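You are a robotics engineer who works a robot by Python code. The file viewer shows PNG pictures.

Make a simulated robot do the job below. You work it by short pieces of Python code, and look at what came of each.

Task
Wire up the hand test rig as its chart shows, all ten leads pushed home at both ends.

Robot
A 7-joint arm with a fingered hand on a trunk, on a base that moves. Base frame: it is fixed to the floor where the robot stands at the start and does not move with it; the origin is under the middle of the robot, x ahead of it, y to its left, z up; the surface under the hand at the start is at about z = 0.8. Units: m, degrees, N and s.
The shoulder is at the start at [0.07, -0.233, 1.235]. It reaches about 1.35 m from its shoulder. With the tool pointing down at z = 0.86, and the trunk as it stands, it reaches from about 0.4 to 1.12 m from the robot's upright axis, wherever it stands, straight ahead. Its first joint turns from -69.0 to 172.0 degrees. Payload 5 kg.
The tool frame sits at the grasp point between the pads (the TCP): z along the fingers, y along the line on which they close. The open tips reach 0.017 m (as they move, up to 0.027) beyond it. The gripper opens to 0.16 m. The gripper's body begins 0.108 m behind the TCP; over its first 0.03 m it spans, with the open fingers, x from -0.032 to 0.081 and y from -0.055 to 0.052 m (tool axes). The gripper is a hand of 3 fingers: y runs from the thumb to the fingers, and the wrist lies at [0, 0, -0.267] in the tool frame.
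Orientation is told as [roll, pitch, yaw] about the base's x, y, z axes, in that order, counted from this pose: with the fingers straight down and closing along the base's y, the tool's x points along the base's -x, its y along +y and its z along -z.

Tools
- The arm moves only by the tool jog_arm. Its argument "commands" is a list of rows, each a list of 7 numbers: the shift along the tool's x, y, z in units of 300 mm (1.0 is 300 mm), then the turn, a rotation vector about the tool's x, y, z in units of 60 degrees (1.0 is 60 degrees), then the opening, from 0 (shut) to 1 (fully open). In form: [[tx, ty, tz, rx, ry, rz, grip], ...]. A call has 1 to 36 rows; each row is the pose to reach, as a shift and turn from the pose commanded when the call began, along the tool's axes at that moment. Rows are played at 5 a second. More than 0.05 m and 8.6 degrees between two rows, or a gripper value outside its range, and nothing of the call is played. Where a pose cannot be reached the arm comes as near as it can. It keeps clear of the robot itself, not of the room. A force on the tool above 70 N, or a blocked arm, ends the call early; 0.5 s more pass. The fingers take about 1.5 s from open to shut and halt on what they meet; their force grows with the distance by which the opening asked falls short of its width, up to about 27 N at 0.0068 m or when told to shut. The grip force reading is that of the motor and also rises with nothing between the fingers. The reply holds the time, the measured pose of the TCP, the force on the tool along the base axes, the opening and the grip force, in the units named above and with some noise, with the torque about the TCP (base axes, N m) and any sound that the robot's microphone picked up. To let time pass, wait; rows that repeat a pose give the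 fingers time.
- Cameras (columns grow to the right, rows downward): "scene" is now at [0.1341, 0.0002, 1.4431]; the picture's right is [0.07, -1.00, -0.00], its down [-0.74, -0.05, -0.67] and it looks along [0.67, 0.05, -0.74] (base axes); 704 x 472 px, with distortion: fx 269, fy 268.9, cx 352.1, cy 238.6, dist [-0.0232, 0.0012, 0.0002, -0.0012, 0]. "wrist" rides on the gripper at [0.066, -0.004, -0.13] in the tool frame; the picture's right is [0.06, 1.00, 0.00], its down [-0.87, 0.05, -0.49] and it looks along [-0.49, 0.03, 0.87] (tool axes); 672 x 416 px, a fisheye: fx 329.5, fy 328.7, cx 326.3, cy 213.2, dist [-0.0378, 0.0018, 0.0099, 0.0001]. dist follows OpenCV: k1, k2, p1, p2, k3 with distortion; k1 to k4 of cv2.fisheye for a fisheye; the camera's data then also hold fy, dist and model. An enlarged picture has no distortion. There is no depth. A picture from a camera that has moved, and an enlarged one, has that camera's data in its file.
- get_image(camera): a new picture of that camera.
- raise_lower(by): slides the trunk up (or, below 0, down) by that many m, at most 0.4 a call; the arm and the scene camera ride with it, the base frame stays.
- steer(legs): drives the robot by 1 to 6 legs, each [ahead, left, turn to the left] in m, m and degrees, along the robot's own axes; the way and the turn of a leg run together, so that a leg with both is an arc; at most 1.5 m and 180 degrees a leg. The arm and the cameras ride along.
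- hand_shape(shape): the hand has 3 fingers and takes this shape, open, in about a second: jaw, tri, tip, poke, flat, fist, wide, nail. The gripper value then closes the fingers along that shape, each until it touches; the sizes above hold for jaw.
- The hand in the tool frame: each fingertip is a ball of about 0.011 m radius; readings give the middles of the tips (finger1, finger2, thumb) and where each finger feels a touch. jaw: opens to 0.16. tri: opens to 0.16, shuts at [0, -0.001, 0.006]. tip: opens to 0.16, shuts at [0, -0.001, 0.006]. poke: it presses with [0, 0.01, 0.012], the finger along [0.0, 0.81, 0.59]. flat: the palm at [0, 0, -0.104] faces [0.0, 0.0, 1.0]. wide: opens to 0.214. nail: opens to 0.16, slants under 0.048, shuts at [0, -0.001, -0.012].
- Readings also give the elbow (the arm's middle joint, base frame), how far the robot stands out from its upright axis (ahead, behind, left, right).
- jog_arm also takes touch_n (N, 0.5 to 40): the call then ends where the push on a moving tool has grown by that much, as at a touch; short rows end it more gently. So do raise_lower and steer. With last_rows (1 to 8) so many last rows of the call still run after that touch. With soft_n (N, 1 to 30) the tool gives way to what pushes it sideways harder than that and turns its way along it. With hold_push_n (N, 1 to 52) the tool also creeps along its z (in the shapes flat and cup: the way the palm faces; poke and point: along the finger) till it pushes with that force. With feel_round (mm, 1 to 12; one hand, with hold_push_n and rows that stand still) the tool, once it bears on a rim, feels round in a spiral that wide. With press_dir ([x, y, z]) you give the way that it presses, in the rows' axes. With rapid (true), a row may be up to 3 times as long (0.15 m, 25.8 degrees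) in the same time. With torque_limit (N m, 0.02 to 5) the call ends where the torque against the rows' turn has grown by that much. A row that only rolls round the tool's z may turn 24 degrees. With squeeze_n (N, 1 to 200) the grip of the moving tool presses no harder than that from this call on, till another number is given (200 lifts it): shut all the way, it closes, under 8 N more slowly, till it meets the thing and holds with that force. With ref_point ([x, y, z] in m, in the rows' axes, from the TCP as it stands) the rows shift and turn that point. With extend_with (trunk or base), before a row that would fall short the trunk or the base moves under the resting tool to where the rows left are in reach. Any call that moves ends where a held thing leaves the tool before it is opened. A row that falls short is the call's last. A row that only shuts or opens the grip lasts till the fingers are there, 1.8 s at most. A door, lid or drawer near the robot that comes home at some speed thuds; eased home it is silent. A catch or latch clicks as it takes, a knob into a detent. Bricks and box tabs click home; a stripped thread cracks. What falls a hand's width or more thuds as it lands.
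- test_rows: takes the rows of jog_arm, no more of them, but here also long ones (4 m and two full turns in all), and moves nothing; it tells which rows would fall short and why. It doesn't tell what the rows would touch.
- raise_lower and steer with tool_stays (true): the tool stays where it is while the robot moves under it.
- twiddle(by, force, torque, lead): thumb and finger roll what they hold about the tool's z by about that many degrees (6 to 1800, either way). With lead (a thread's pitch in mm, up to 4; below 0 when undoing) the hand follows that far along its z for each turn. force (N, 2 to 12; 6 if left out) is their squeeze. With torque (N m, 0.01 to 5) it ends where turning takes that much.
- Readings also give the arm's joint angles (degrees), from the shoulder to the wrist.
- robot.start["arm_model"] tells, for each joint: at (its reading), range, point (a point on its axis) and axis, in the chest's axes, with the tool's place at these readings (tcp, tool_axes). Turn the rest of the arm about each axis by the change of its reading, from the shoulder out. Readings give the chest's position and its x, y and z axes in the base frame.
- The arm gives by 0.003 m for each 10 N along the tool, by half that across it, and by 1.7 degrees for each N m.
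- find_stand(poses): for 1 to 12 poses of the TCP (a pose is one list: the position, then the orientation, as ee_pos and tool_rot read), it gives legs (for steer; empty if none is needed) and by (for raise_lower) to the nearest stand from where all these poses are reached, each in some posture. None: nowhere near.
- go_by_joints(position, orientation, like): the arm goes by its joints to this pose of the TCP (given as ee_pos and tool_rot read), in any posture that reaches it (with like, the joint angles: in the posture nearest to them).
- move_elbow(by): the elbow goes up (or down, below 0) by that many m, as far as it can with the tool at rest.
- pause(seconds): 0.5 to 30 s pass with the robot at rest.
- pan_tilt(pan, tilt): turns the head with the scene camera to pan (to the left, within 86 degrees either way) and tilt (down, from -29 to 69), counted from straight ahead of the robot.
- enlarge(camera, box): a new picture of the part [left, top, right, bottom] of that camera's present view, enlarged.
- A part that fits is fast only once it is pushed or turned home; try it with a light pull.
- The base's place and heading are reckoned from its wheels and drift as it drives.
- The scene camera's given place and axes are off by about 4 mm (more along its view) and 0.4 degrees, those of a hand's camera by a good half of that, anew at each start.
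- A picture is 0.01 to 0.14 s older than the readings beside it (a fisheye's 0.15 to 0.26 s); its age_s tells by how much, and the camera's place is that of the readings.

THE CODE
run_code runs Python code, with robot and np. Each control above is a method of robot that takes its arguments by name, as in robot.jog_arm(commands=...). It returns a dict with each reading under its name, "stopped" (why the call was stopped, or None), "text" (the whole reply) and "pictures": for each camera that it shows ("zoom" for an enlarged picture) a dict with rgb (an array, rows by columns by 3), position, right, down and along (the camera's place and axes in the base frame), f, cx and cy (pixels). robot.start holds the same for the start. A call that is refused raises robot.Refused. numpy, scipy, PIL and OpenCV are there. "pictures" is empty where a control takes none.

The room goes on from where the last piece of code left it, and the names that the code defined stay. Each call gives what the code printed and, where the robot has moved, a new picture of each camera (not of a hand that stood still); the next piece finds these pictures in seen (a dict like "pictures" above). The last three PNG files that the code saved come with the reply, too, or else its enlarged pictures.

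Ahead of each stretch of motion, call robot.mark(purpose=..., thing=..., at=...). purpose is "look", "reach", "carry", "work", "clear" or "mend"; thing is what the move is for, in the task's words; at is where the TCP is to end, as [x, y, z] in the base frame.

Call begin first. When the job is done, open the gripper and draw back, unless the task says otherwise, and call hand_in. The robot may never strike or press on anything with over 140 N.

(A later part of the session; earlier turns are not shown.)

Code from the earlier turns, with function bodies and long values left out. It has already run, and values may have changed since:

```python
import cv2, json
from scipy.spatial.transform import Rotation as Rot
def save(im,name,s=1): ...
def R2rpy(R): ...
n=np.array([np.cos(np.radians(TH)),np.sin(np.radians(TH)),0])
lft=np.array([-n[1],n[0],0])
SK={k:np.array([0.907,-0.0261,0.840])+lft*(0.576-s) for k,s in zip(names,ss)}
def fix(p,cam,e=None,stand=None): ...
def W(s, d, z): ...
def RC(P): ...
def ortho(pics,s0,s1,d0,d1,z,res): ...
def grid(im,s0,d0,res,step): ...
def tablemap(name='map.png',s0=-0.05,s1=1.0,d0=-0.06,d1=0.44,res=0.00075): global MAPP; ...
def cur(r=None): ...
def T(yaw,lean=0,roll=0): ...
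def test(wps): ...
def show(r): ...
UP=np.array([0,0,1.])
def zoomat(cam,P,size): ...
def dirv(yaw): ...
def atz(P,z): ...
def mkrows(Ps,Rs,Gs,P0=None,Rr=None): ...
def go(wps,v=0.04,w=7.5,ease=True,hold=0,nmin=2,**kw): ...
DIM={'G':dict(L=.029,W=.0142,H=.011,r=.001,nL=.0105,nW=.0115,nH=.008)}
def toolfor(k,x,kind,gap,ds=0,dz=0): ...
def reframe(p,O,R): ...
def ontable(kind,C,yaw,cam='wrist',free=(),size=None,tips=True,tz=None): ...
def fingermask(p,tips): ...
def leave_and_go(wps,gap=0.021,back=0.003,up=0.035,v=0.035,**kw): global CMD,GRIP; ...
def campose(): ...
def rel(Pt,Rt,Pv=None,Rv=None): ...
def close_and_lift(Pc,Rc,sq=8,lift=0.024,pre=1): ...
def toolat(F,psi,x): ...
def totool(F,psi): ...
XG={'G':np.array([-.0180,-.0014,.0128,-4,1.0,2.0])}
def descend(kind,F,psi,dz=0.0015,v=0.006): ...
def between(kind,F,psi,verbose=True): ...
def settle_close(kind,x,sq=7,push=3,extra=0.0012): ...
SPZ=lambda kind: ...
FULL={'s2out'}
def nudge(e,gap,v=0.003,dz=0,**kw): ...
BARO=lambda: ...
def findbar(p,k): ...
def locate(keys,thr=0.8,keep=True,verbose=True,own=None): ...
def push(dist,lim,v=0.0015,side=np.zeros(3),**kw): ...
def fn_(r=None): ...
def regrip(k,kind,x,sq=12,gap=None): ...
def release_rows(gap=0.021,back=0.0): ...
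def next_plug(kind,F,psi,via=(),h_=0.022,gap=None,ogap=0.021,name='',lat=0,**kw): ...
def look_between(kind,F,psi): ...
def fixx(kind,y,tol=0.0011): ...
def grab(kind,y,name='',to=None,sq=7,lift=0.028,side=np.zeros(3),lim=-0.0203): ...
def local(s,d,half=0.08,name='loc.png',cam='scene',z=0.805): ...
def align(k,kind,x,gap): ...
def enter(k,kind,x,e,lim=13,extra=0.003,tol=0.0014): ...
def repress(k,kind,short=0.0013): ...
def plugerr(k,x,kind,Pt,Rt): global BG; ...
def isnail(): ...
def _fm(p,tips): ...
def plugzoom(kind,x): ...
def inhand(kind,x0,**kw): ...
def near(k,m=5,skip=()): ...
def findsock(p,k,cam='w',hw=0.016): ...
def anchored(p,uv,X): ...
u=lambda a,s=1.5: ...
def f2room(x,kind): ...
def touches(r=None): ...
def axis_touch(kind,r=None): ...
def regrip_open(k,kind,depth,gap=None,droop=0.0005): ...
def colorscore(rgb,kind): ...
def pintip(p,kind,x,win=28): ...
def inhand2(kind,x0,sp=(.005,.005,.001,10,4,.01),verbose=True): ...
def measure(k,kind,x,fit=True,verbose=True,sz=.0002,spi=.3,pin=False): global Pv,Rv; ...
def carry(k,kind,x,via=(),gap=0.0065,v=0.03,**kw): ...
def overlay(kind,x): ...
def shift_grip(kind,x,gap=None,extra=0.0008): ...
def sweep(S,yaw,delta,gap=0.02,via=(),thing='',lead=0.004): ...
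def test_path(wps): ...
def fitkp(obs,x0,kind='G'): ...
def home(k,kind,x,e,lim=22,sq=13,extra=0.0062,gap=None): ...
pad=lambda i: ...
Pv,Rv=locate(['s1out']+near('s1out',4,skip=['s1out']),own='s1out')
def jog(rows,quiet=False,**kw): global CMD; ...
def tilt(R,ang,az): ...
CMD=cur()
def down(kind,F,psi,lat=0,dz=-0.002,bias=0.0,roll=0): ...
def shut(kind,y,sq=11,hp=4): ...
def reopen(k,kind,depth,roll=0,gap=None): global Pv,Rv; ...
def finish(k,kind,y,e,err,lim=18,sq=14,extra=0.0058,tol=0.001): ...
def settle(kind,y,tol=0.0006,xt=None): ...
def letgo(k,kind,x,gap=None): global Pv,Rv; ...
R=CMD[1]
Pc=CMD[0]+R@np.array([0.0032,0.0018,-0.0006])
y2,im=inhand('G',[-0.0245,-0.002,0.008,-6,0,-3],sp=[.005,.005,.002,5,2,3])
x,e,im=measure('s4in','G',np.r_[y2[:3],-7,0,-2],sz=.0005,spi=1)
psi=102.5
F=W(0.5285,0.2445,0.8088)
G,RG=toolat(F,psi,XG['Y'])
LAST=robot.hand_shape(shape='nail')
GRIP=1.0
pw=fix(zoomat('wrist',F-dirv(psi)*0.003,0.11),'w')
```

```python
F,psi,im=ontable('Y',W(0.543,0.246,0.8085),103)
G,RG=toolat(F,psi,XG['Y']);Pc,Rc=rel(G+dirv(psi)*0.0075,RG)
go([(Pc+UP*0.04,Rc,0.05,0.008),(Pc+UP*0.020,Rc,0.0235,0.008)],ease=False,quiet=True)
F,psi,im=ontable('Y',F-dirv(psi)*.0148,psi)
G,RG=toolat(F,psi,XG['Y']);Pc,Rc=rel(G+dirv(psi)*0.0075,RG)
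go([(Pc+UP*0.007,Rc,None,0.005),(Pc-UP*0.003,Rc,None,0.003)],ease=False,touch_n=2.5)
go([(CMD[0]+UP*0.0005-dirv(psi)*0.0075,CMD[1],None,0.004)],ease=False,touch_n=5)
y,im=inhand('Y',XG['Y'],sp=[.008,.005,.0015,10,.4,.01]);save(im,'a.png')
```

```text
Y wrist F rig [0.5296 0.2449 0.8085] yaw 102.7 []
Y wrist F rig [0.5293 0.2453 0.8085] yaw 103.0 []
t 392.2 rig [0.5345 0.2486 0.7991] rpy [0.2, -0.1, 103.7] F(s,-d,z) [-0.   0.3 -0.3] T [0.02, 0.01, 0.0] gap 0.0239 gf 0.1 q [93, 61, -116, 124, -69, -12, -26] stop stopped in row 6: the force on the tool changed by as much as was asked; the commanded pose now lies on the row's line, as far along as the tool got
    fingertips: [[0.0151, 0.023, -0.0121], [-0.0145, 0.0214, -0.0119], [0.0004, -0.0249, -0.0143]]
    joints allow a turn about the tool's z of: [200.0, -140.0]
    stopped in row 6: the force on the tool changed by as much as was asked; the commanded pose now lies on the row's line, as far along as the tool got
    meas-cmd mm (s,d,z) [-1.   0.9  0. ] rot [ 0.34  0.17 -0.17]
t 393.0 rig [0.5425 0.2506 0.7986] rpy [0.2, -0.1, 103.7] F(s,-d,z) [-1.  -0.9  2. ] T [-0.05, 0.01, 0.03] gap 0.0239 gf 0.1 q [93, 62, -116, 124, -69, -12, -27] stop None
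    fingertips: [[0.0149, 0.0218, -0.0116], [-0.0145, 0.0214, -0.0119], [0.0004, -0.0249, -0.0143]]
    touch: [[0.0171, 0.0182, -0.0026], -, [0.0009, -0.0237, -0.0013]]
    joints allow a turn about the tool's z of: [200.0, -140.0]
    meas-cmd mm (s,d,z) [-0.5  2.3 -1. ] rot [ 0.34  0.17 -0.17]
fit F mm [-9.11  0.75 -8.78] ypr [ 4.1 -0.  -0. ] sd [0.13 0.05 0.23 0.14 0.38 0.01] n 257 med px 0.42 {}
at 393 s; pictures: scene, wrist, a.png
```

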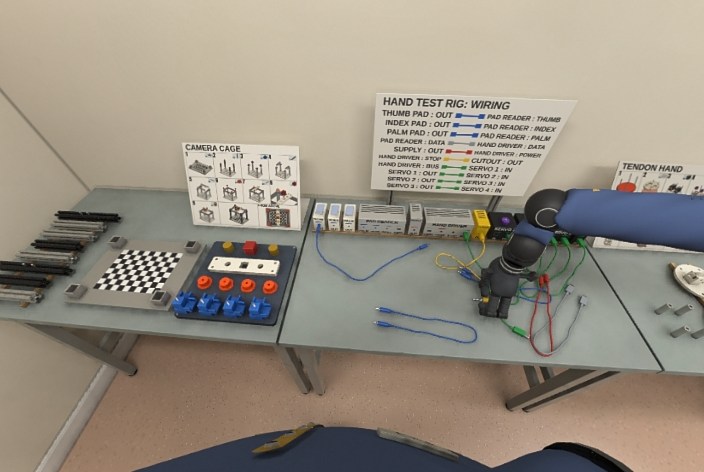

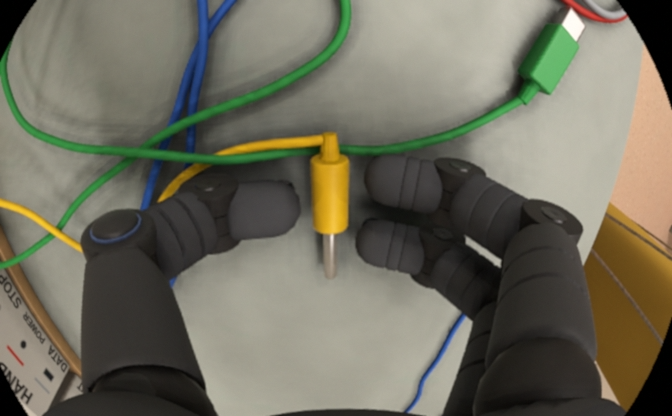

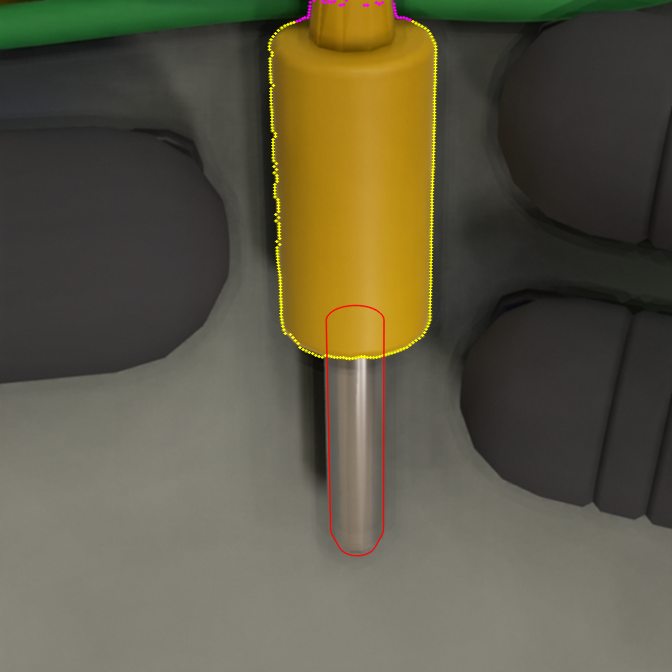

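```python
Pc=CMD[0]+CMD[1]@np.array([0.002,0,0]);jog(mkrows([Pc],[CMD[1]],[GRIP]),quiet=True)
jog(mkrows([CMD[0]]*2,[CMD[1]]*2,[0,0]),squeeze_n=7,hold_push_n=3)
y0,im=inhand2('Y',np.array([-0.0095,0,-0.0086,4,0,0]),sp=[.005,.005,.001,10,2,.01]);save(im,'a.png')
```

```text
t 395.2 rig [0.5446 0.25   0.7978] rpy [0.2, -0.1, 103.7] F(s,-d,z) [ 0.2 -0.8  2.5] T [-0.04, -0.01, -0.03] gap 0.0084 gf 7.0 q [93, 62, -116, 124, -69, -12, -27] stop None
    mean force: [-0.45, -0.17, 2.74]
    fingertips: [[0.015, 0.0138, -0.0115], [-0.0147, 0.015, -0.0122], [-0.0004, -0.0168, -0.0127]]
    touch: [[0.0132, 0.008, -0.0084], [-0.0138, 0.0063, -0.0086], [0.0016, -0.009, -0.0096]]
    joints allow a turn about the tool's z of: [200.0, -140.0]
    meas-cmd mm (s,d,z) [0. 0. 0.] rot [0. 0. 0.]
pin [353. 532.] pred [357. 556.] q 1.61
fit F mm [-7.31  0.29 -8.43] ypr [6.4 6.5 0. ] sd [0.19 0.05 0.32 0.13 0.33 0.01] n 94 med px 0.25 {}
at 395 s; pictures: scene, wrist, a.png
```

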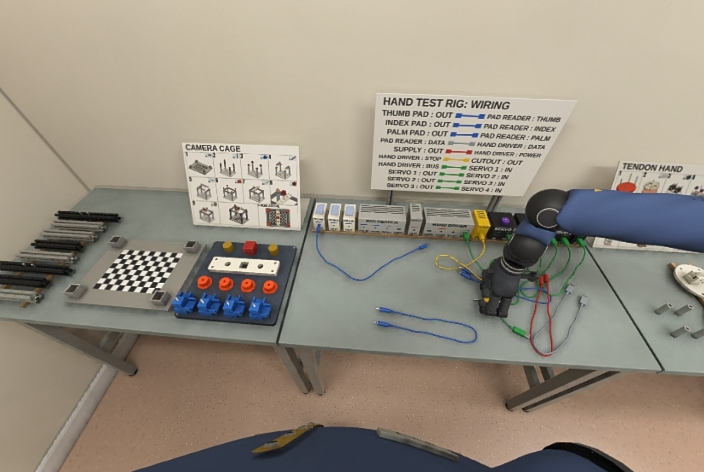

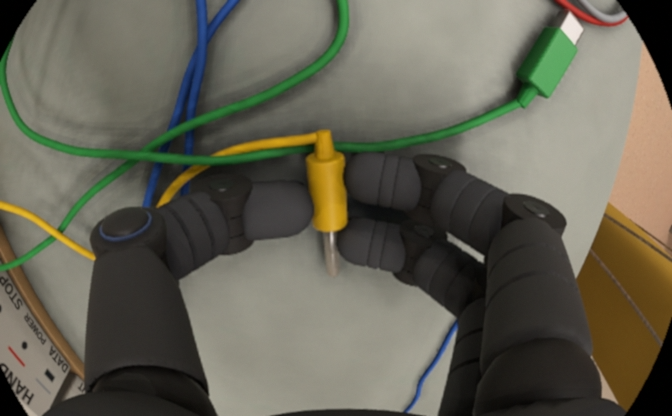

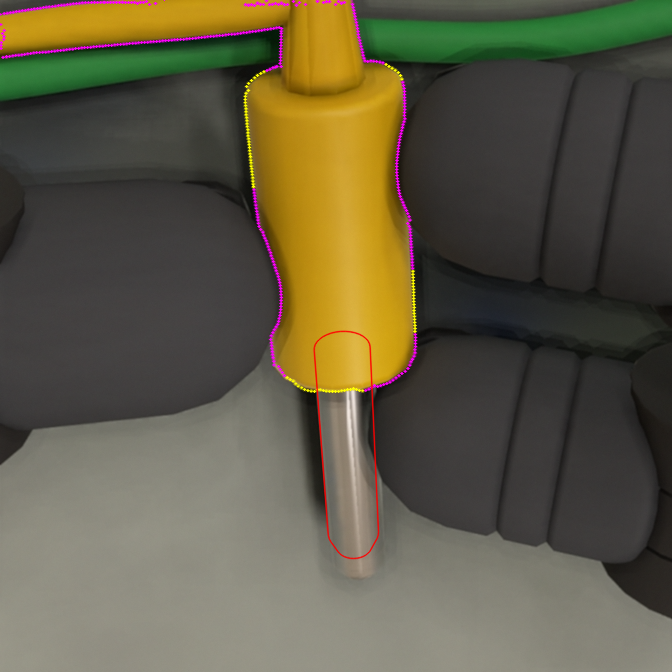

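```python
z0=CMD[0][2];P1=atz(W(0.452,0.228,0.8),z0);R1=T(62)
robot.mark(purpose='carry',thing='yellow lead plug clear of the green cord',at=list(P1))
go([(CMD[0]+UP*0.007+dirv(103)*0.003,CMD[1],None,0.004),(atz(W(0.50,0.24,0.8),z0+0.012),T(85),None,0.014),(P1+UP*0.007,R1,None,0.012)],v=0.012)
if not LAST['stopped']:
    go([(P1-UP*0.003,R1,None,0.003)],ease=False,touch_n=2.5)
    y0,im=inhand('Y',np.array([-0.0075,0,-0.0086,6,0,0]),sp=[.005,.005,.001,10,1,.01]);save(im,'a.png')
local(0.50,0.19,0.15,'b.png');None
```

```text
t 398.0 rig [0.4513 0.226  0.8048] rpy [-0.2, -0.1, 62.1] F(s,-d,z) [-0.1 -0.4  0. ] T [0.01, 0.02, -0.03] gap 0.0081 gf 6.7 q [91, 52, -112, 123, -72, -12, 25] stop None
    fingertips: [[0.015, 0.0138, -0.0115], [-0.0151, 0.0134, -0.0122], [-0.0004, -0.0168, -0.0127]]
    touch: [[0.0137, 0.0044, -0.0103], [-0.0138, 0.0042, -0.0099], [0.0005, -0.0078, -0.0111]]
    joints allow a turn about the tool's z of: [150.0, -200.0]
    meas-cmd mm (s,d,z) [-0.7 -2.   0. ] rot [-0.01 -0.22  0.1 ]
t 399.4 rig [0.4511 0.2273 0.799 ] rpy [-0.3, -0.2, 62.2] F(s,-d,z) [1.  0.3 0.4] T [0.03, 0.01, 0.02] gap 0.0081 gf 7.4 q [90, 52, -112, 123, -71, -12, 25] stop stopped in row 4: the force on the tool changed by as much as was asked; the commanded pose now lies on the row's line, as far along as the tool got
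    fingertips: [[0.015, 0.0138, -0.0115], [-0.0151, 0.0134, -0.0122], [-0.0004, -0.0168, -0.0127]]
    touch: [[0.0137, 0.0046, -0.0107], [-0.0137, 0.005, -0.0102], [0.0015, -0.0081, -0.0109]]
    joints allow a turn about the tool's z of: [150.0, -200.0]
    stopped in row 4: the force on the tool changed by as much as was asked; the commanded pose now lies on the row's line, as far along as the tool got
    meas-cmd mm (s,d,z) [-0.9 -0.7  0. ] rot [ 0.04 -0.36  0.2 ]
fit F mm [-8.08  0.63 -8.54] ypr [ 6.6  0.1 -0. ] sd [0.19 0.09 0.34 0.26 0.97 0.01] n 90 med px 0.15 {}
at 399 s; pictures: scene, wrist, a.png, b.png
```

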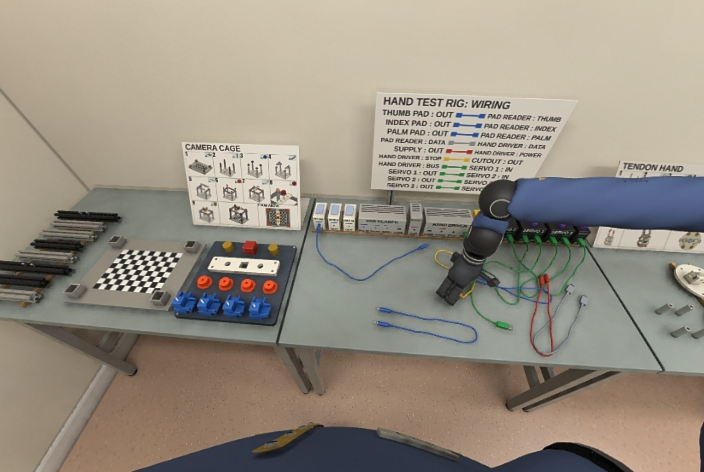

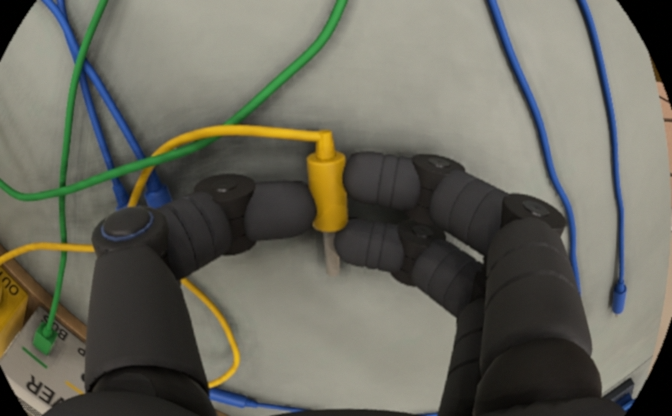

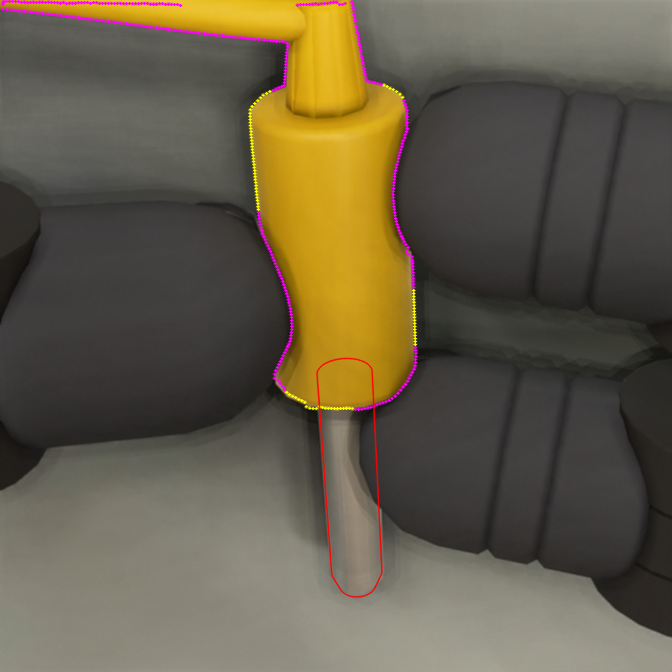

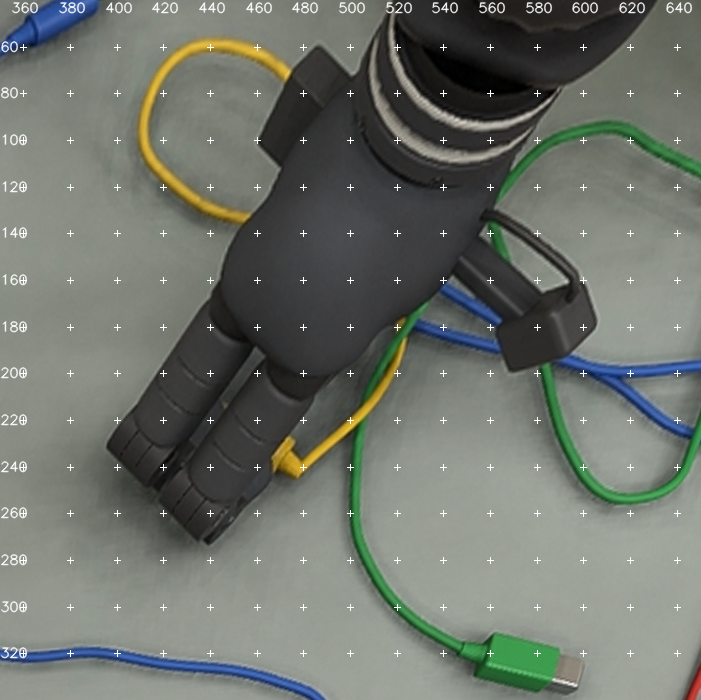

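```python
XG['Y']=np.array([-0.0248,-0.002,-0.0087,-5.,0,0])
R=CMD[1];P0=CMD[0]+UP*0.0006;Fw=P0+R@y0[:3];Rn=Rot.from_euler('z',y0[3]+5,degrees=True).as_matrix()@R;Pn=atz(Fw-Rn@XG['Y'][:3],P0[2])
robot.mark(purpose='reach',thing='yellow lead plug',at=list(Pn))
jog(mkrows([P0],[R],[0.0235/.16]),quiet=True)
go([(Pn,Rn,None,0.006),(Pn-UP*0.0012,Rn,None,0.006)],ease=False,touch_n=5)
y,im=inhand('Y',XG['Y'],sp=[.008,.005,.001,10,.4,.01]);save(im,'a.png')
```

```text
t 402.7 rig [0.4646 0.2365 0.7984] rpy [-0.2, 0.0, 73.9] F(s,-d,z) [0.2 1.1 2.8] T [0.04, 0.03, 0.05] gap 0.0238 gf 0.1 q [90, 54, -113, 124, -71, -13, 12] stop None
    fingertips: [[0.0158, 0.0217, -0.0121], [-0.0156, 0.0219, -0.0124], [-0.0004, -0.0224, -0.0139]]
    touch: [[0.0148, 0.0198, -0.0014], [-0.0167, 0.0195, -0.0018], -]
    joints allow a turn about the tool's z of: [160.0, -180.0]
    meas-cmd mm (s,d,z) [-0.8 -1.6 -0. ] rot [-0.06 -0.19  0.25]
Traceback (most recent call last):
  File "code181", line 6, in <module>
    y,im=inhand('Y',XG['Y'],sp=[.008,.005,.001,10,.4,.01]);save(im,'a.png')
         ~~~~~~^^^^^^^^^^^^^^^^^^^^^^^^^^^^^^^^^^^^^^^^^^^
  File "code79", line 17, in inhand
    return silfit(tcam(plugzoom(kind,np.array(x0,float))),kind,x0,LAST['fingertips'],**kw)
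  File "code43", line 4, in silfit
    D=dict(DIM[kind]);x0=np.array(x0,float);Q,ok=outline(p,kind,pj(p,x0[:3]+plugR(*x0[3:6])@[-D['L']/2,0,D['H']/3]),tips)
                                                 ~~~~~~~^^^^^^^^^^^^^^^^^^^^^^^^^^^^^^^^^^^^^^^^^^^^^^^^^^^^^^^^^^^^^^^^^
  File "code40", line 31, in outline
    u=np.round(seed).astype(int);win=lab[max(0,u[1]-30):u[1]+30,max(0,u[0]-30):u[0]+30];l=np.bincount(win[win>0]).argmax();m=ndi.binary_fill_holes(lab==l)
                                                                                          ~~~~~~~~~~~~~~~~~~~~~~~~~~~~~~^^
ValueError: attempt to get argmax of an empty sequence
at 403 s; pictures: scene, wrist, 1603_zoom.png
```

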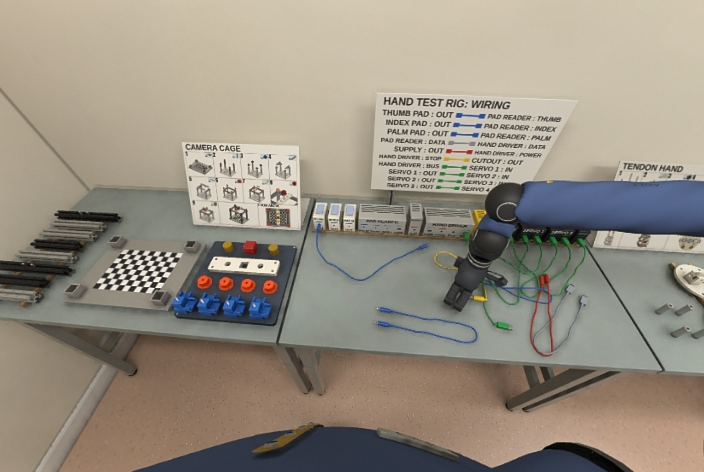

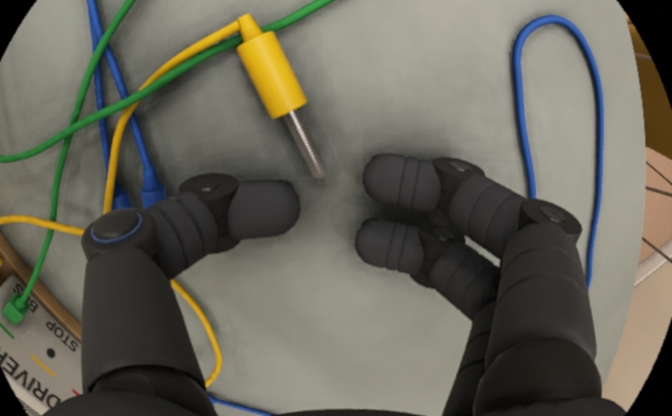

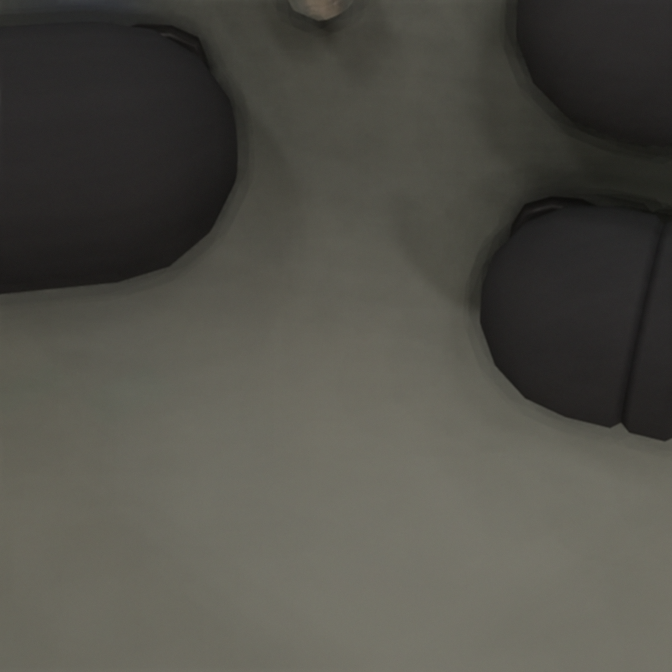

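```python
import inspect
tablemap()
p=robot.get_image(camera='wrist')['pictures']['wrist'];save(p['rgb'],'w.png') if False else None
from PIL import Image
Image.fromarray(p['rgb']).resize((1344,832),Image.LANCZOS).save('w.png')
print(LAST['ee_pos'],LAST['tool_rot'],RC(cur()[0]))
```

```text
[0.6507, 0.0043, 0.7984] [-0.2, 0.0, 73.9] [0.4646 0.2365 0.7984]
at 403 s; pictures: map.png, w.png
```

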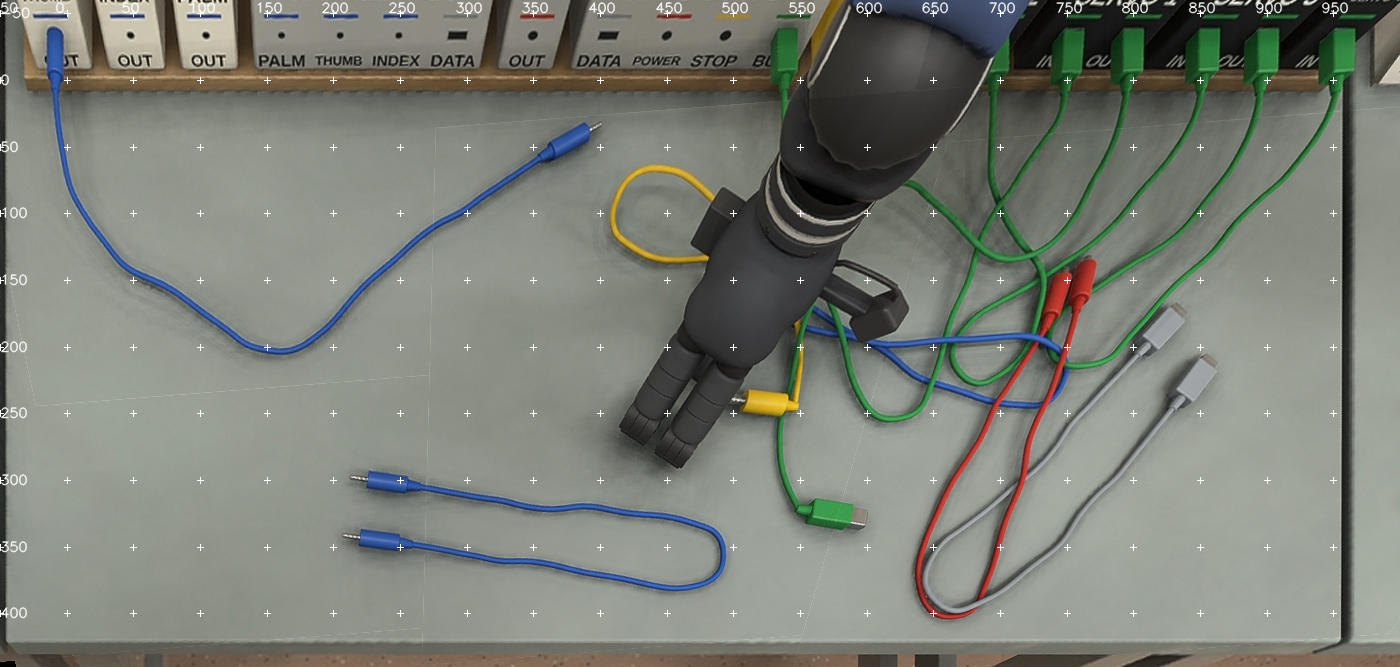

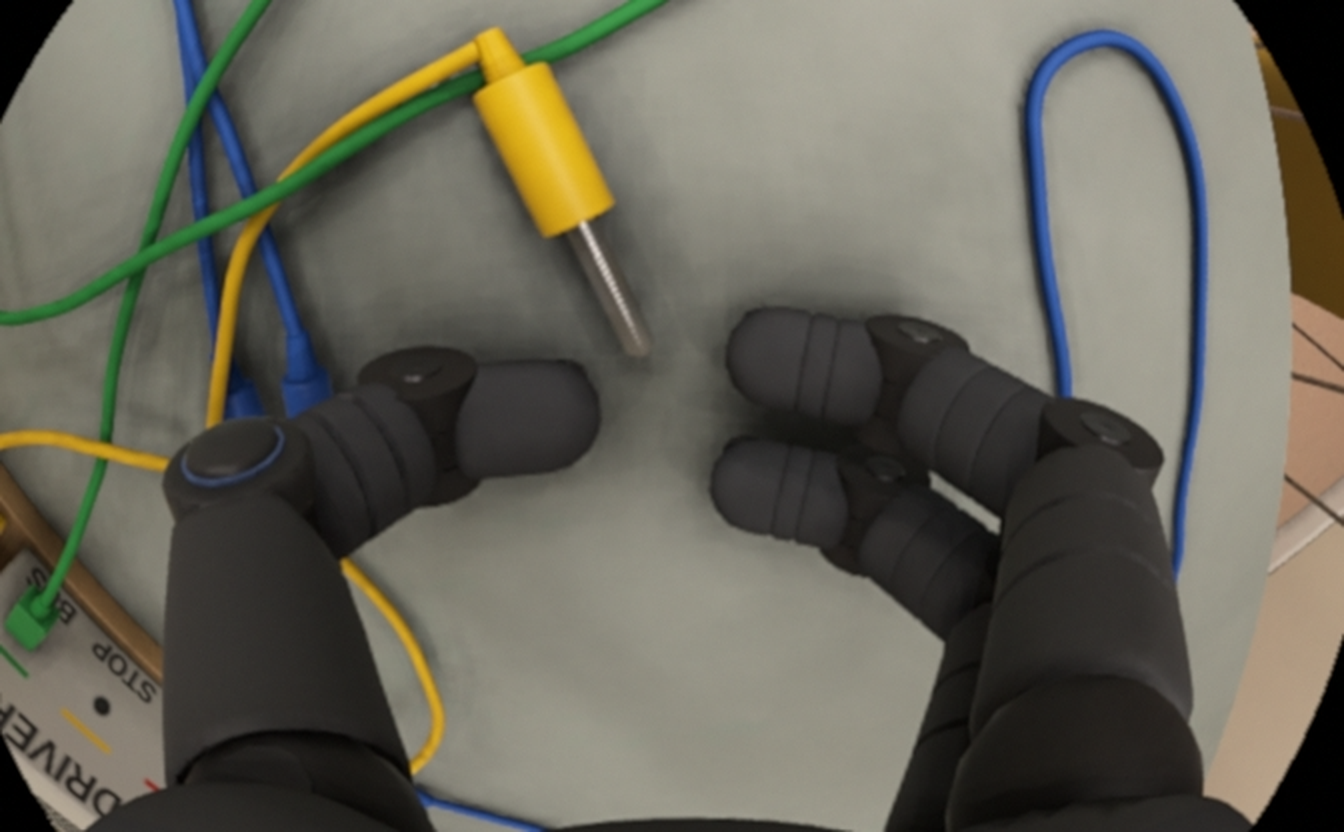

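```python
F,psi,im=ontable('Y',W(.525,.245,.808),100);save(im,'a.png')
print(LAST['fingertips'])
```

```text
Y wrist F rig [0.5064 0.2438 0.8085] yaw 100.9 []
[[0.0158, 0.0217, -0.0121], [-0.0156, 0.0219, -0.0124], [-0.0004, -0.0224, -0.0139]]
at 403 s; pictures: a.png
```

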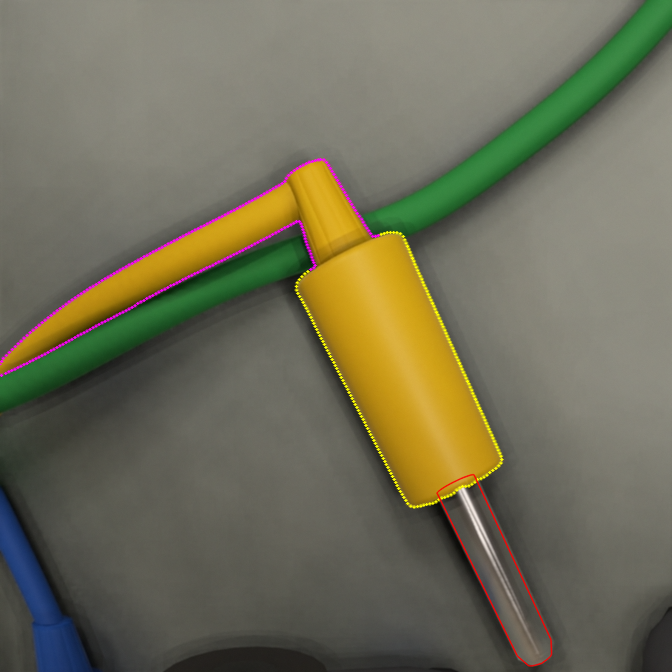

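```python
def wmap(s,d,half=0.07,name='loc.png',z=0.803,res=None):
    p=fix(robot.get_image(camera='wrist')['pictures']['wrist'],'w');ps=[p]
    try: ps.append(fix(zoomat('wrist',W(s,d,z),half*1.8),'w'))
    except Exception as e: print(e)
    res=res or half*2/800
    im=grid(ortho(ps,s-half,s+half,d-half,d+half,z,res),s-half,d-half,res,0.01)
    return im,(s-half,d-half,res)
im,geo=wmap(.53,.23)
def drawhand(im,geo,G,RG,gap,col=(255,0,0),nail=True):
    im=np.ascontiguousarray(im).copy();s0,d0,res=geo
    def px(P): q=RC(P);return (int((q[0]-s0)/res),int((q[1]-d0)/res))
    for x_,sg in ((.0157,1),(-.0157,1),(0,-1)):
        c=G+RG@np.array([x_,sg*(gap/2+.0103),0]);cv2.circle(im,px(c),int(.0089/res),col,1,cv2.LINE_AA)
        c=G+RG@np.array([x_,sg*(gap/2+.0103+.023),0]);cv2.circle(im,px(c),int(.005/res),col,1,cv2.LINE_AA)
    return im
X=np.array([-.0248,-.001,-.0087,-15,0,0]);G,RG=toolat(F,psi,X)
save(drawhand(im,geo,G,RG,0.0235),'loc.png')
```

```text
at 403 s; pictures: loc.png
```

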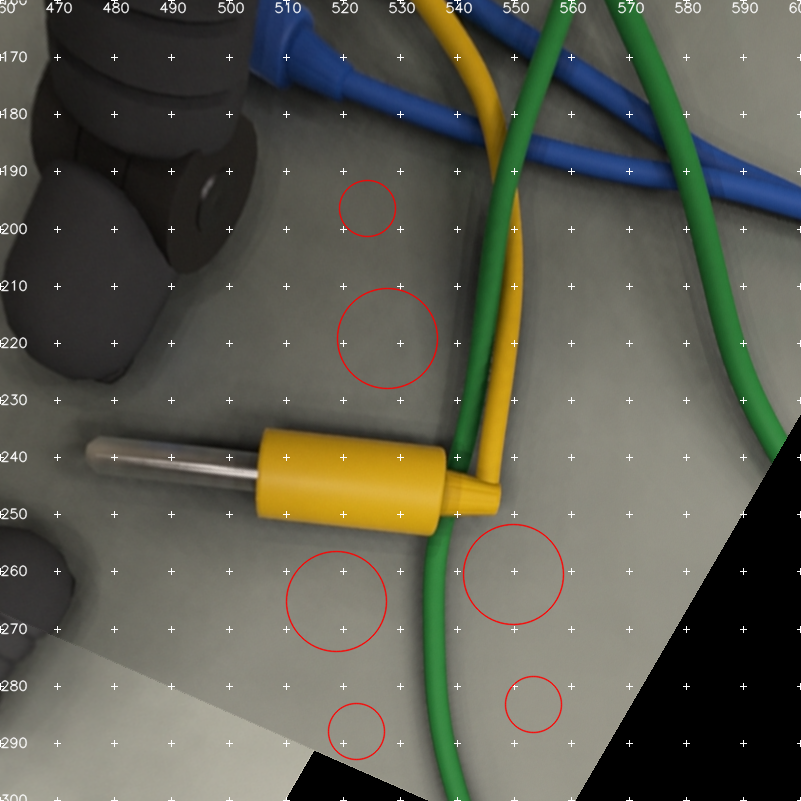

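```python
X=np.array([-.0248,-.002,-.0087,-10,0,0]);G,RG=toolat(F,psi,X)
robot.mark(purpose='mend',thing='yellow plug for STOP',at=list(G))
Pc,Rc=rel(G,RG);print(R2rpy(Rc),RC(Pc))
go([(CMD[0]+UP*0.02+(Pc-CMD[0])*0.1,T(80),0.024,0.012),(Pc+UP*0.022-(Pc-CMD[0])*0.05,Rc,0.024),(Pc+UP*0.011,Rc,0.024,0.008)],v=0.02,hold=1)
F,psi,im=ontable('Y',F-dirv(psi)*.0148,psi)
print(totool(F,psi))
im2,geo=wmap(.53,.23);G,RG=toolat(F,psi,X)
save(drawhand(im2,geo,G,RG,0.024),'loc.png')
```

```text
[  0.3192  -0.0598 110.6306] [0.5324 0.2457 0.7988]
t 405.2 rig [0.532  0.2437 0.8093] rpy [0.3, 0.1, 110.8] F(s,-d,z) [-0.2  0.1  0.3] T [0.02, -0.02, 0.02] gap 0.0227 gf 0.1 q [91, 61, -113, 123, -71, -12, -33] stop None
    fingertips: [[0.0153, 0.0223, -0.0108], [-0.015, 0.0225, -0.0113], [-0.0002, -0.0223, -0.0135]]
    joints allow a turn about the tool's z of: [200.0, -140.0]
    meas-cmd mm (s,d,z) [-0.4 -2.  -0.5] rot [-0.14 -0.07  0.17]
Y wrist F rig [0.5079 0.2421 0.8085] yaw 100.3 []
[ -0.0243  -0.0023   0.0006 -10.4281   0.0227  -0.2068]
at 405 s; pictures: scene, wrist, loc.png
```

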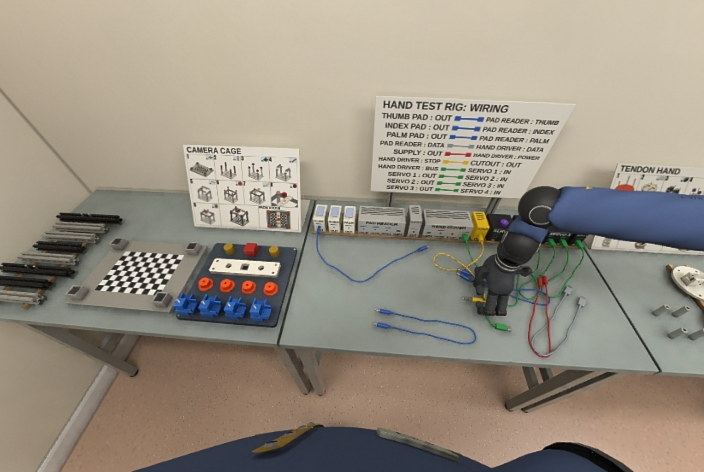

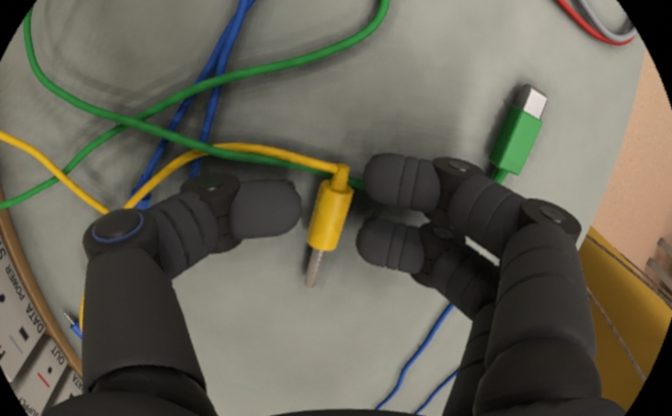

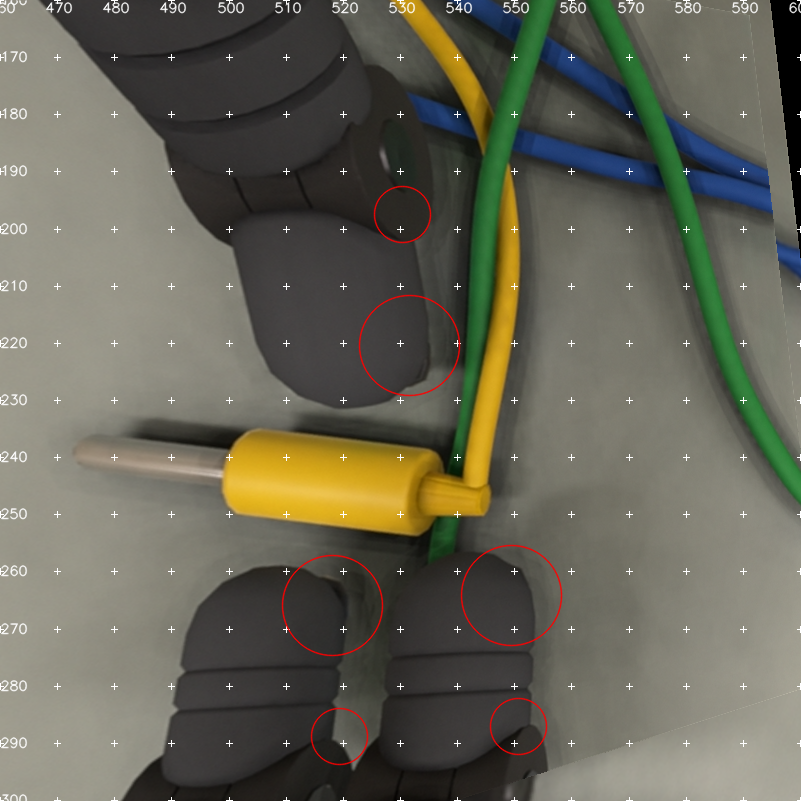

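```python
G,RG=toolat(F,psi,X);Pc,Rc=rel(G,RG)
go([(Pc+UP*0.005,Rc,None,0.004),(Pc-UP*0.003,Rc,None,0.003)],ease=False,touch_n=2.5)
x=totool(F,psi);print(x);x[2]=XG['Y'][2];x[5]=0
y,im=inhand('Y',x,sp=[.005,.005,.0015,10,.4,.01]);save(im,'a.png')
```

```text
t 406.8 rig [0.533  0.2454 0.7988] rpy [0.1, 0.0, 110.2] F(s,-d,z) [ 0.5 -0.7  0.4] T [0.03, 0.03, 0.01] gap 0.0229 gf 0.0 q [90, 61, -113, 123, -70, -13, -33] stop stopped in row 4: the force on the tool changed by as much as was asked; the commanded pose now lies on the row's line, as far along as the tool got
    fingertips: [[0.0153, 0.0223, -0.0108], [-0.015, 0.0225, -0.0113], [0.0, -0.0236, -0.013]]
    joints allow a turn about the tool's z of: [200.0, -140.0]
    stopped in row 4: the force on the tool changed by as much as was asked; the commanded pose now lies on the row's line, as far along as the tool got
    meas-cmd mm (s,d,z) [ 0.1 -0.1  0. ] rot [ 0.01 -0.02 -0.  ]
[ -0.0254  -0.0031  -0.0092 -10.002   -0.0934  -0.055 ]
fit F mm [-26.01  -3.33  -7.61] ypr [-9.9 -0.2 -0. ] sd [0.19 0.05 0.25 0.16 0.37 0.01] n 242 med px 0.49 {}
at 407 s; pictures: scene, wrist, a.png
```

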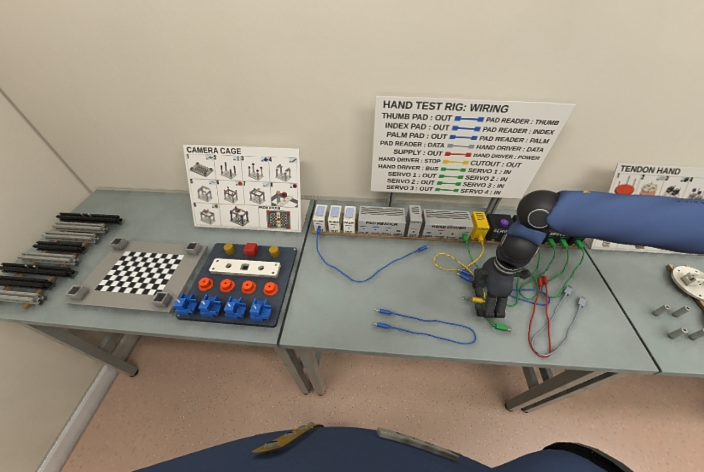

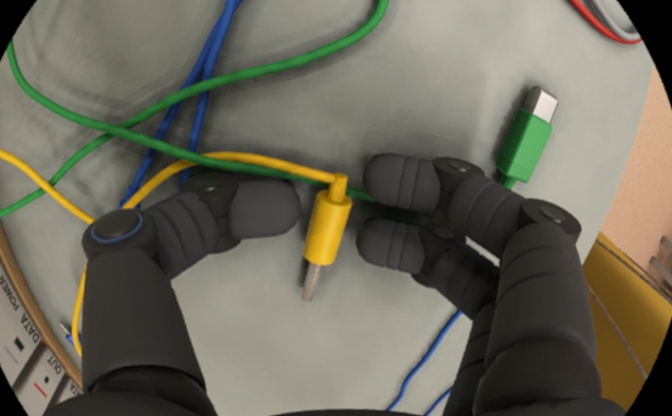

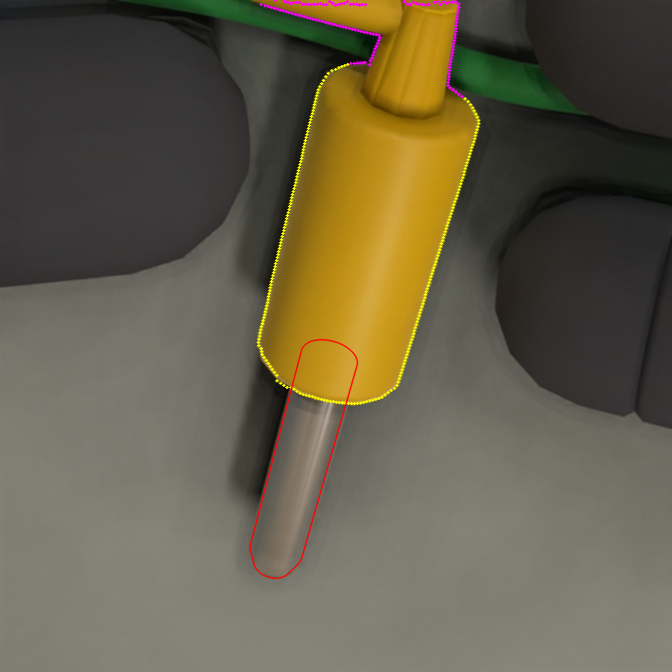

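```python
y2=settle('Y',np.r_[y[0],-.002,y[2:]],xt=-0.0242)
y3,im=shut('Y',y2,sq=7,hp=3);save(im,'a.png');print(axis_touch('Y'))
```

```text
settle [-1.1  0.   0. ]
t 408.5 rig [0.5304 0.2453 0.7992] rpy [0.1, 0.0, 110.2] F(s,-d,z) [0.8 0.7 3. ] T [0.0, -0.01, -0.01] gap 0.008 gf 6.9 q [90, 61, -113, 123, -70, -13, -33] stop None
    mean force: [-0.68, -0.11, 2.86]
    fingertips: [[0.0147, 0.0136, -0.0118], [-0.0154, 0.0127, -0.0122], [-0.0005, -0.0168, -0.0139]]
    touch: [[0.0143, 0.0047, -0.0076], [-0.0146, 0.006, -0.0082], [-0.0012, -0.0103, -0.0091]]
    joints allow a turn about the tool's z of: [200.0, -140.0]
    meas-cmd mm (s,d,z) [0. 0. 0.] rot [0. 0. 0.]
fit F mm [-24.58  -3.67  -8.97] ypr [-7.6 -0.  -0. ] sd [0.27 0.07 0.3  0.28 0.95 0.01] n 92 med px 0.40 {}
[array([ 0.0143, -0.0014, -0.0047]), array([-0.0146,  0.0002, -0.0047]), array([-0.0012, -0.0048, -0.0051])]
at 409 s; pictures: scene, wrist, a.png
```

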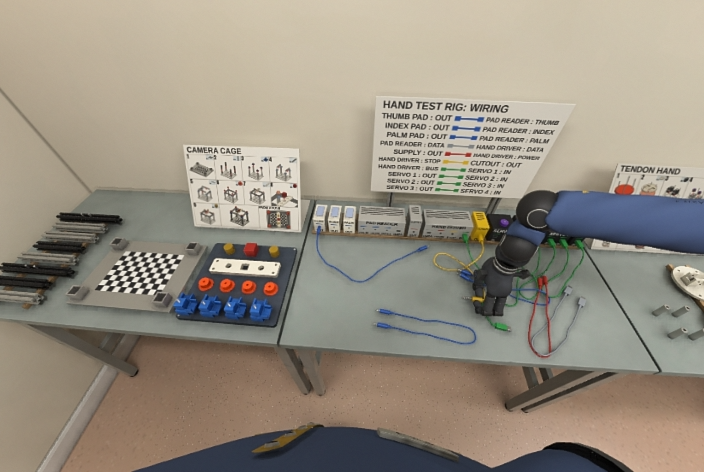

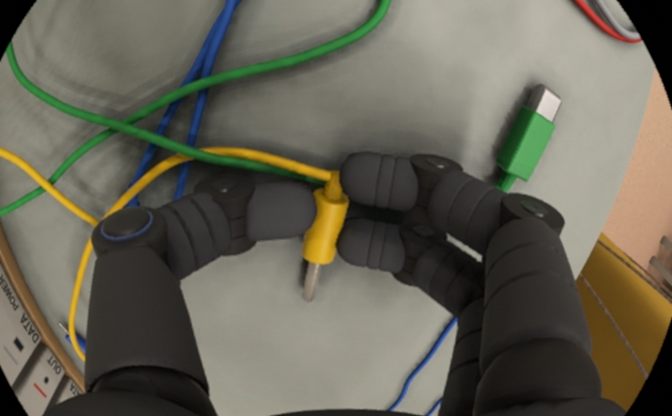

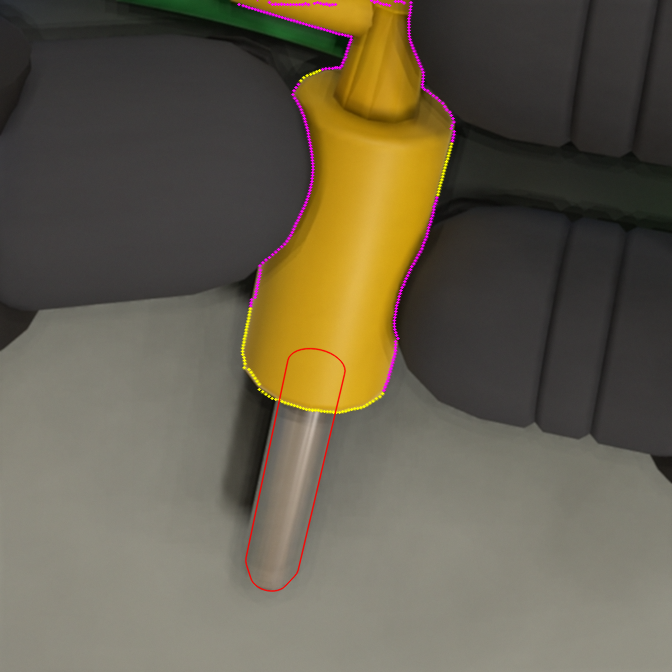

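```python
robot.mark(purpose='carry',thing='yellow plug to HAND DRIVER STOP',at=list(SK['stop']-n*0.06))
P0,R_=CMD
go([(P0+UP*0.006,R_,None,0.002),(P0+UP*0.035+lft*0.008,R_,None,0.007)],ease=False,hold=1)
x,im=inhand2('Y',np.r_[y3[:2],-.0087,y3[3],0,0]);save(im,'a.png');print(axis_touch('Y'))
```

```text
t 410.6 rig [0.5223 0.2432 0.8328] rpy [0.1, 0.0, 110.2] F(s,-d,z) [0.6 0.3 0.1] T [0.02, 0.0, 0.02] gap 0.0073 gf 7.0 q [92, 61, -112, 125, -73, -10, -30] stop None
    fingertips: [[0.0147, 0.0136, -0.0118], [-0.015, 0.0147, -0.0116], [0.0001, -0.0175, -0.0133]]
    touch: [[0.0137, 0.0034, -0.0087], [-0.0142, 0.005, -0.0103], [0.0001, -0.0079, -0.0114]]
    joints allow a turn about the tool's z of: [200.0, -140.0]
    meas-cmd mm (s,d,z) [-0.1 -2.1 -1.4] rot [ 0. -0.  0.]
pin [289. 556.] pred [297. 549.] q 2.35
fit F mm [-25.54  -3.6   -7.34] ypr [-7.8 -0.7  0. ] sd [0.33 0.05 0.41 0.14 0.32 0.01] n 112 med px 0.71 {}
[array([ 0.0137, -0.0031, -0.0067]), array([-0.0142, -0.0017, -0.0094]), array([ 0.0001, -0.0012, -0.0101])]
at 411 s; pictures: scene, wrist, a.png
```

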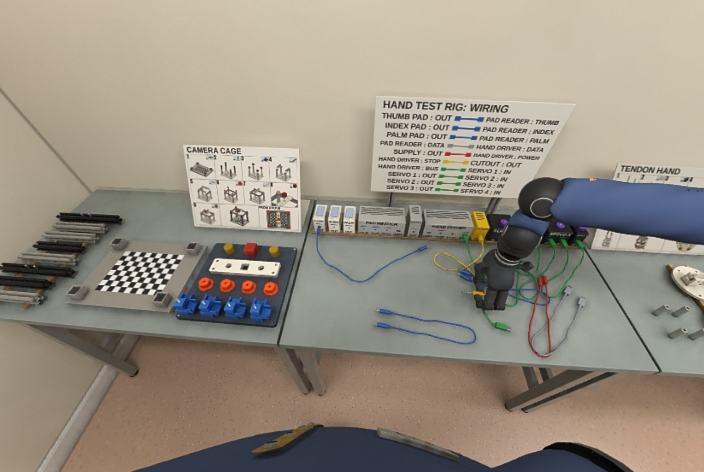

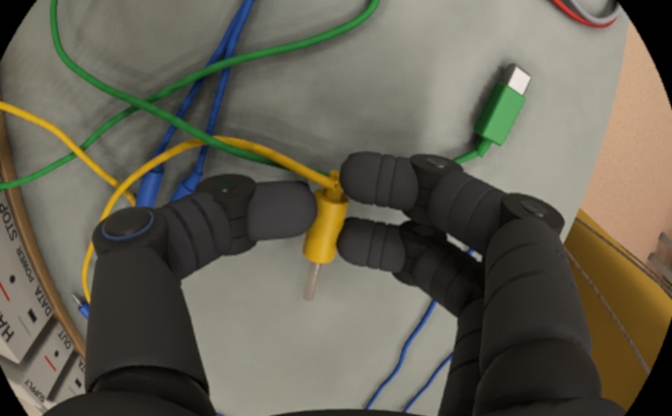

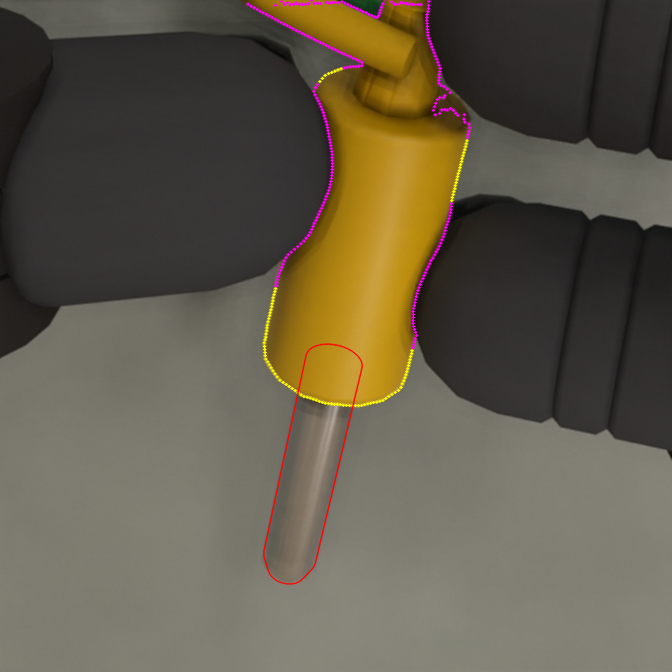

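```python
x=np.r_[-.0251,-.0036,-.0082,-7.8,-0.7,25.]
Pt,Rt=toolfor('stop',x,'Y',0.0065);print(RC(Pt),R2rpy(Rt));print(test([rel(Pt,Rt)]))
x,e,im=carry('stop','Y',x,via=[(W(.490,.165,.842),T(68,0,-8),None)],v=0.02,pin=True,sz=.0006)
if im is not None: save(im,'a.png')
print(axis_touch('Y'))
```

```text
[0.4823 0.0617 0.8316] [-24.7199   3.9178  24.0882]
every row is in reach
fingertips at the last pose, as now bent (base frame): [[0.801, 0.048, 0.839], [0.828, 0.062, 0.837], [0.827, 0.03, 0.852]]
t 414.5 rig [0.4822 0.0631 0.8321] rpy [-24.9, 3.8, 24.1] F(s,-d,z) [0.2 0.  0.5] T [-0.03, -0.05, -0.02] gap 0.0073 gf 6.7 q [103, 26, -133, 100, -76, -2, 63] stop None
    fingertips: [[0.0147, 0.0136, -0.0118], [-0.015, 0.0147, -0.0116], [0.0001, -0.0175, -0.0133]]
    touch: [[0.0139, 0.0036, -0.0095], [-0.0141, 0.0044, -0.0102], [-0.0002, -0.0075, -0.0105]]
    joints allow a turn about the tool's z of: [110.0, -230.0]
    meas-cmd mm (s,d,z) [ 0.1 -0.6 -2.4] rot [-0.19 -0.17  0.08]
  seen stop bar:stop power bar:power bar:s2out | shift [ 0.8 -1.1 -1.5] res 1.0
pin [289. 552.] pred [297. 546.] q 1.95
fit F mm [-25.51  -3.58  -7.1 ] ypr [-7.9 -0.8 25. ] sd [0.23 0.05 0.29 0.14 0.31 0.01] n 119 med px 0.91 {}
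nose tip off socket (s,gap,z) mm [ 1.95  6.44 -0.39] plug ypr [-0.  -0.2 -0.3] | body gap if level with socket 36.53
[array([ 0.0139, -0.003 , -0.008 ]), array([-0.0141, -0.0023, -0.0093]), array([-0.0002, -0.001 , -0.0087])]
at 415 s; pictures: scene, wrist, a.png
```

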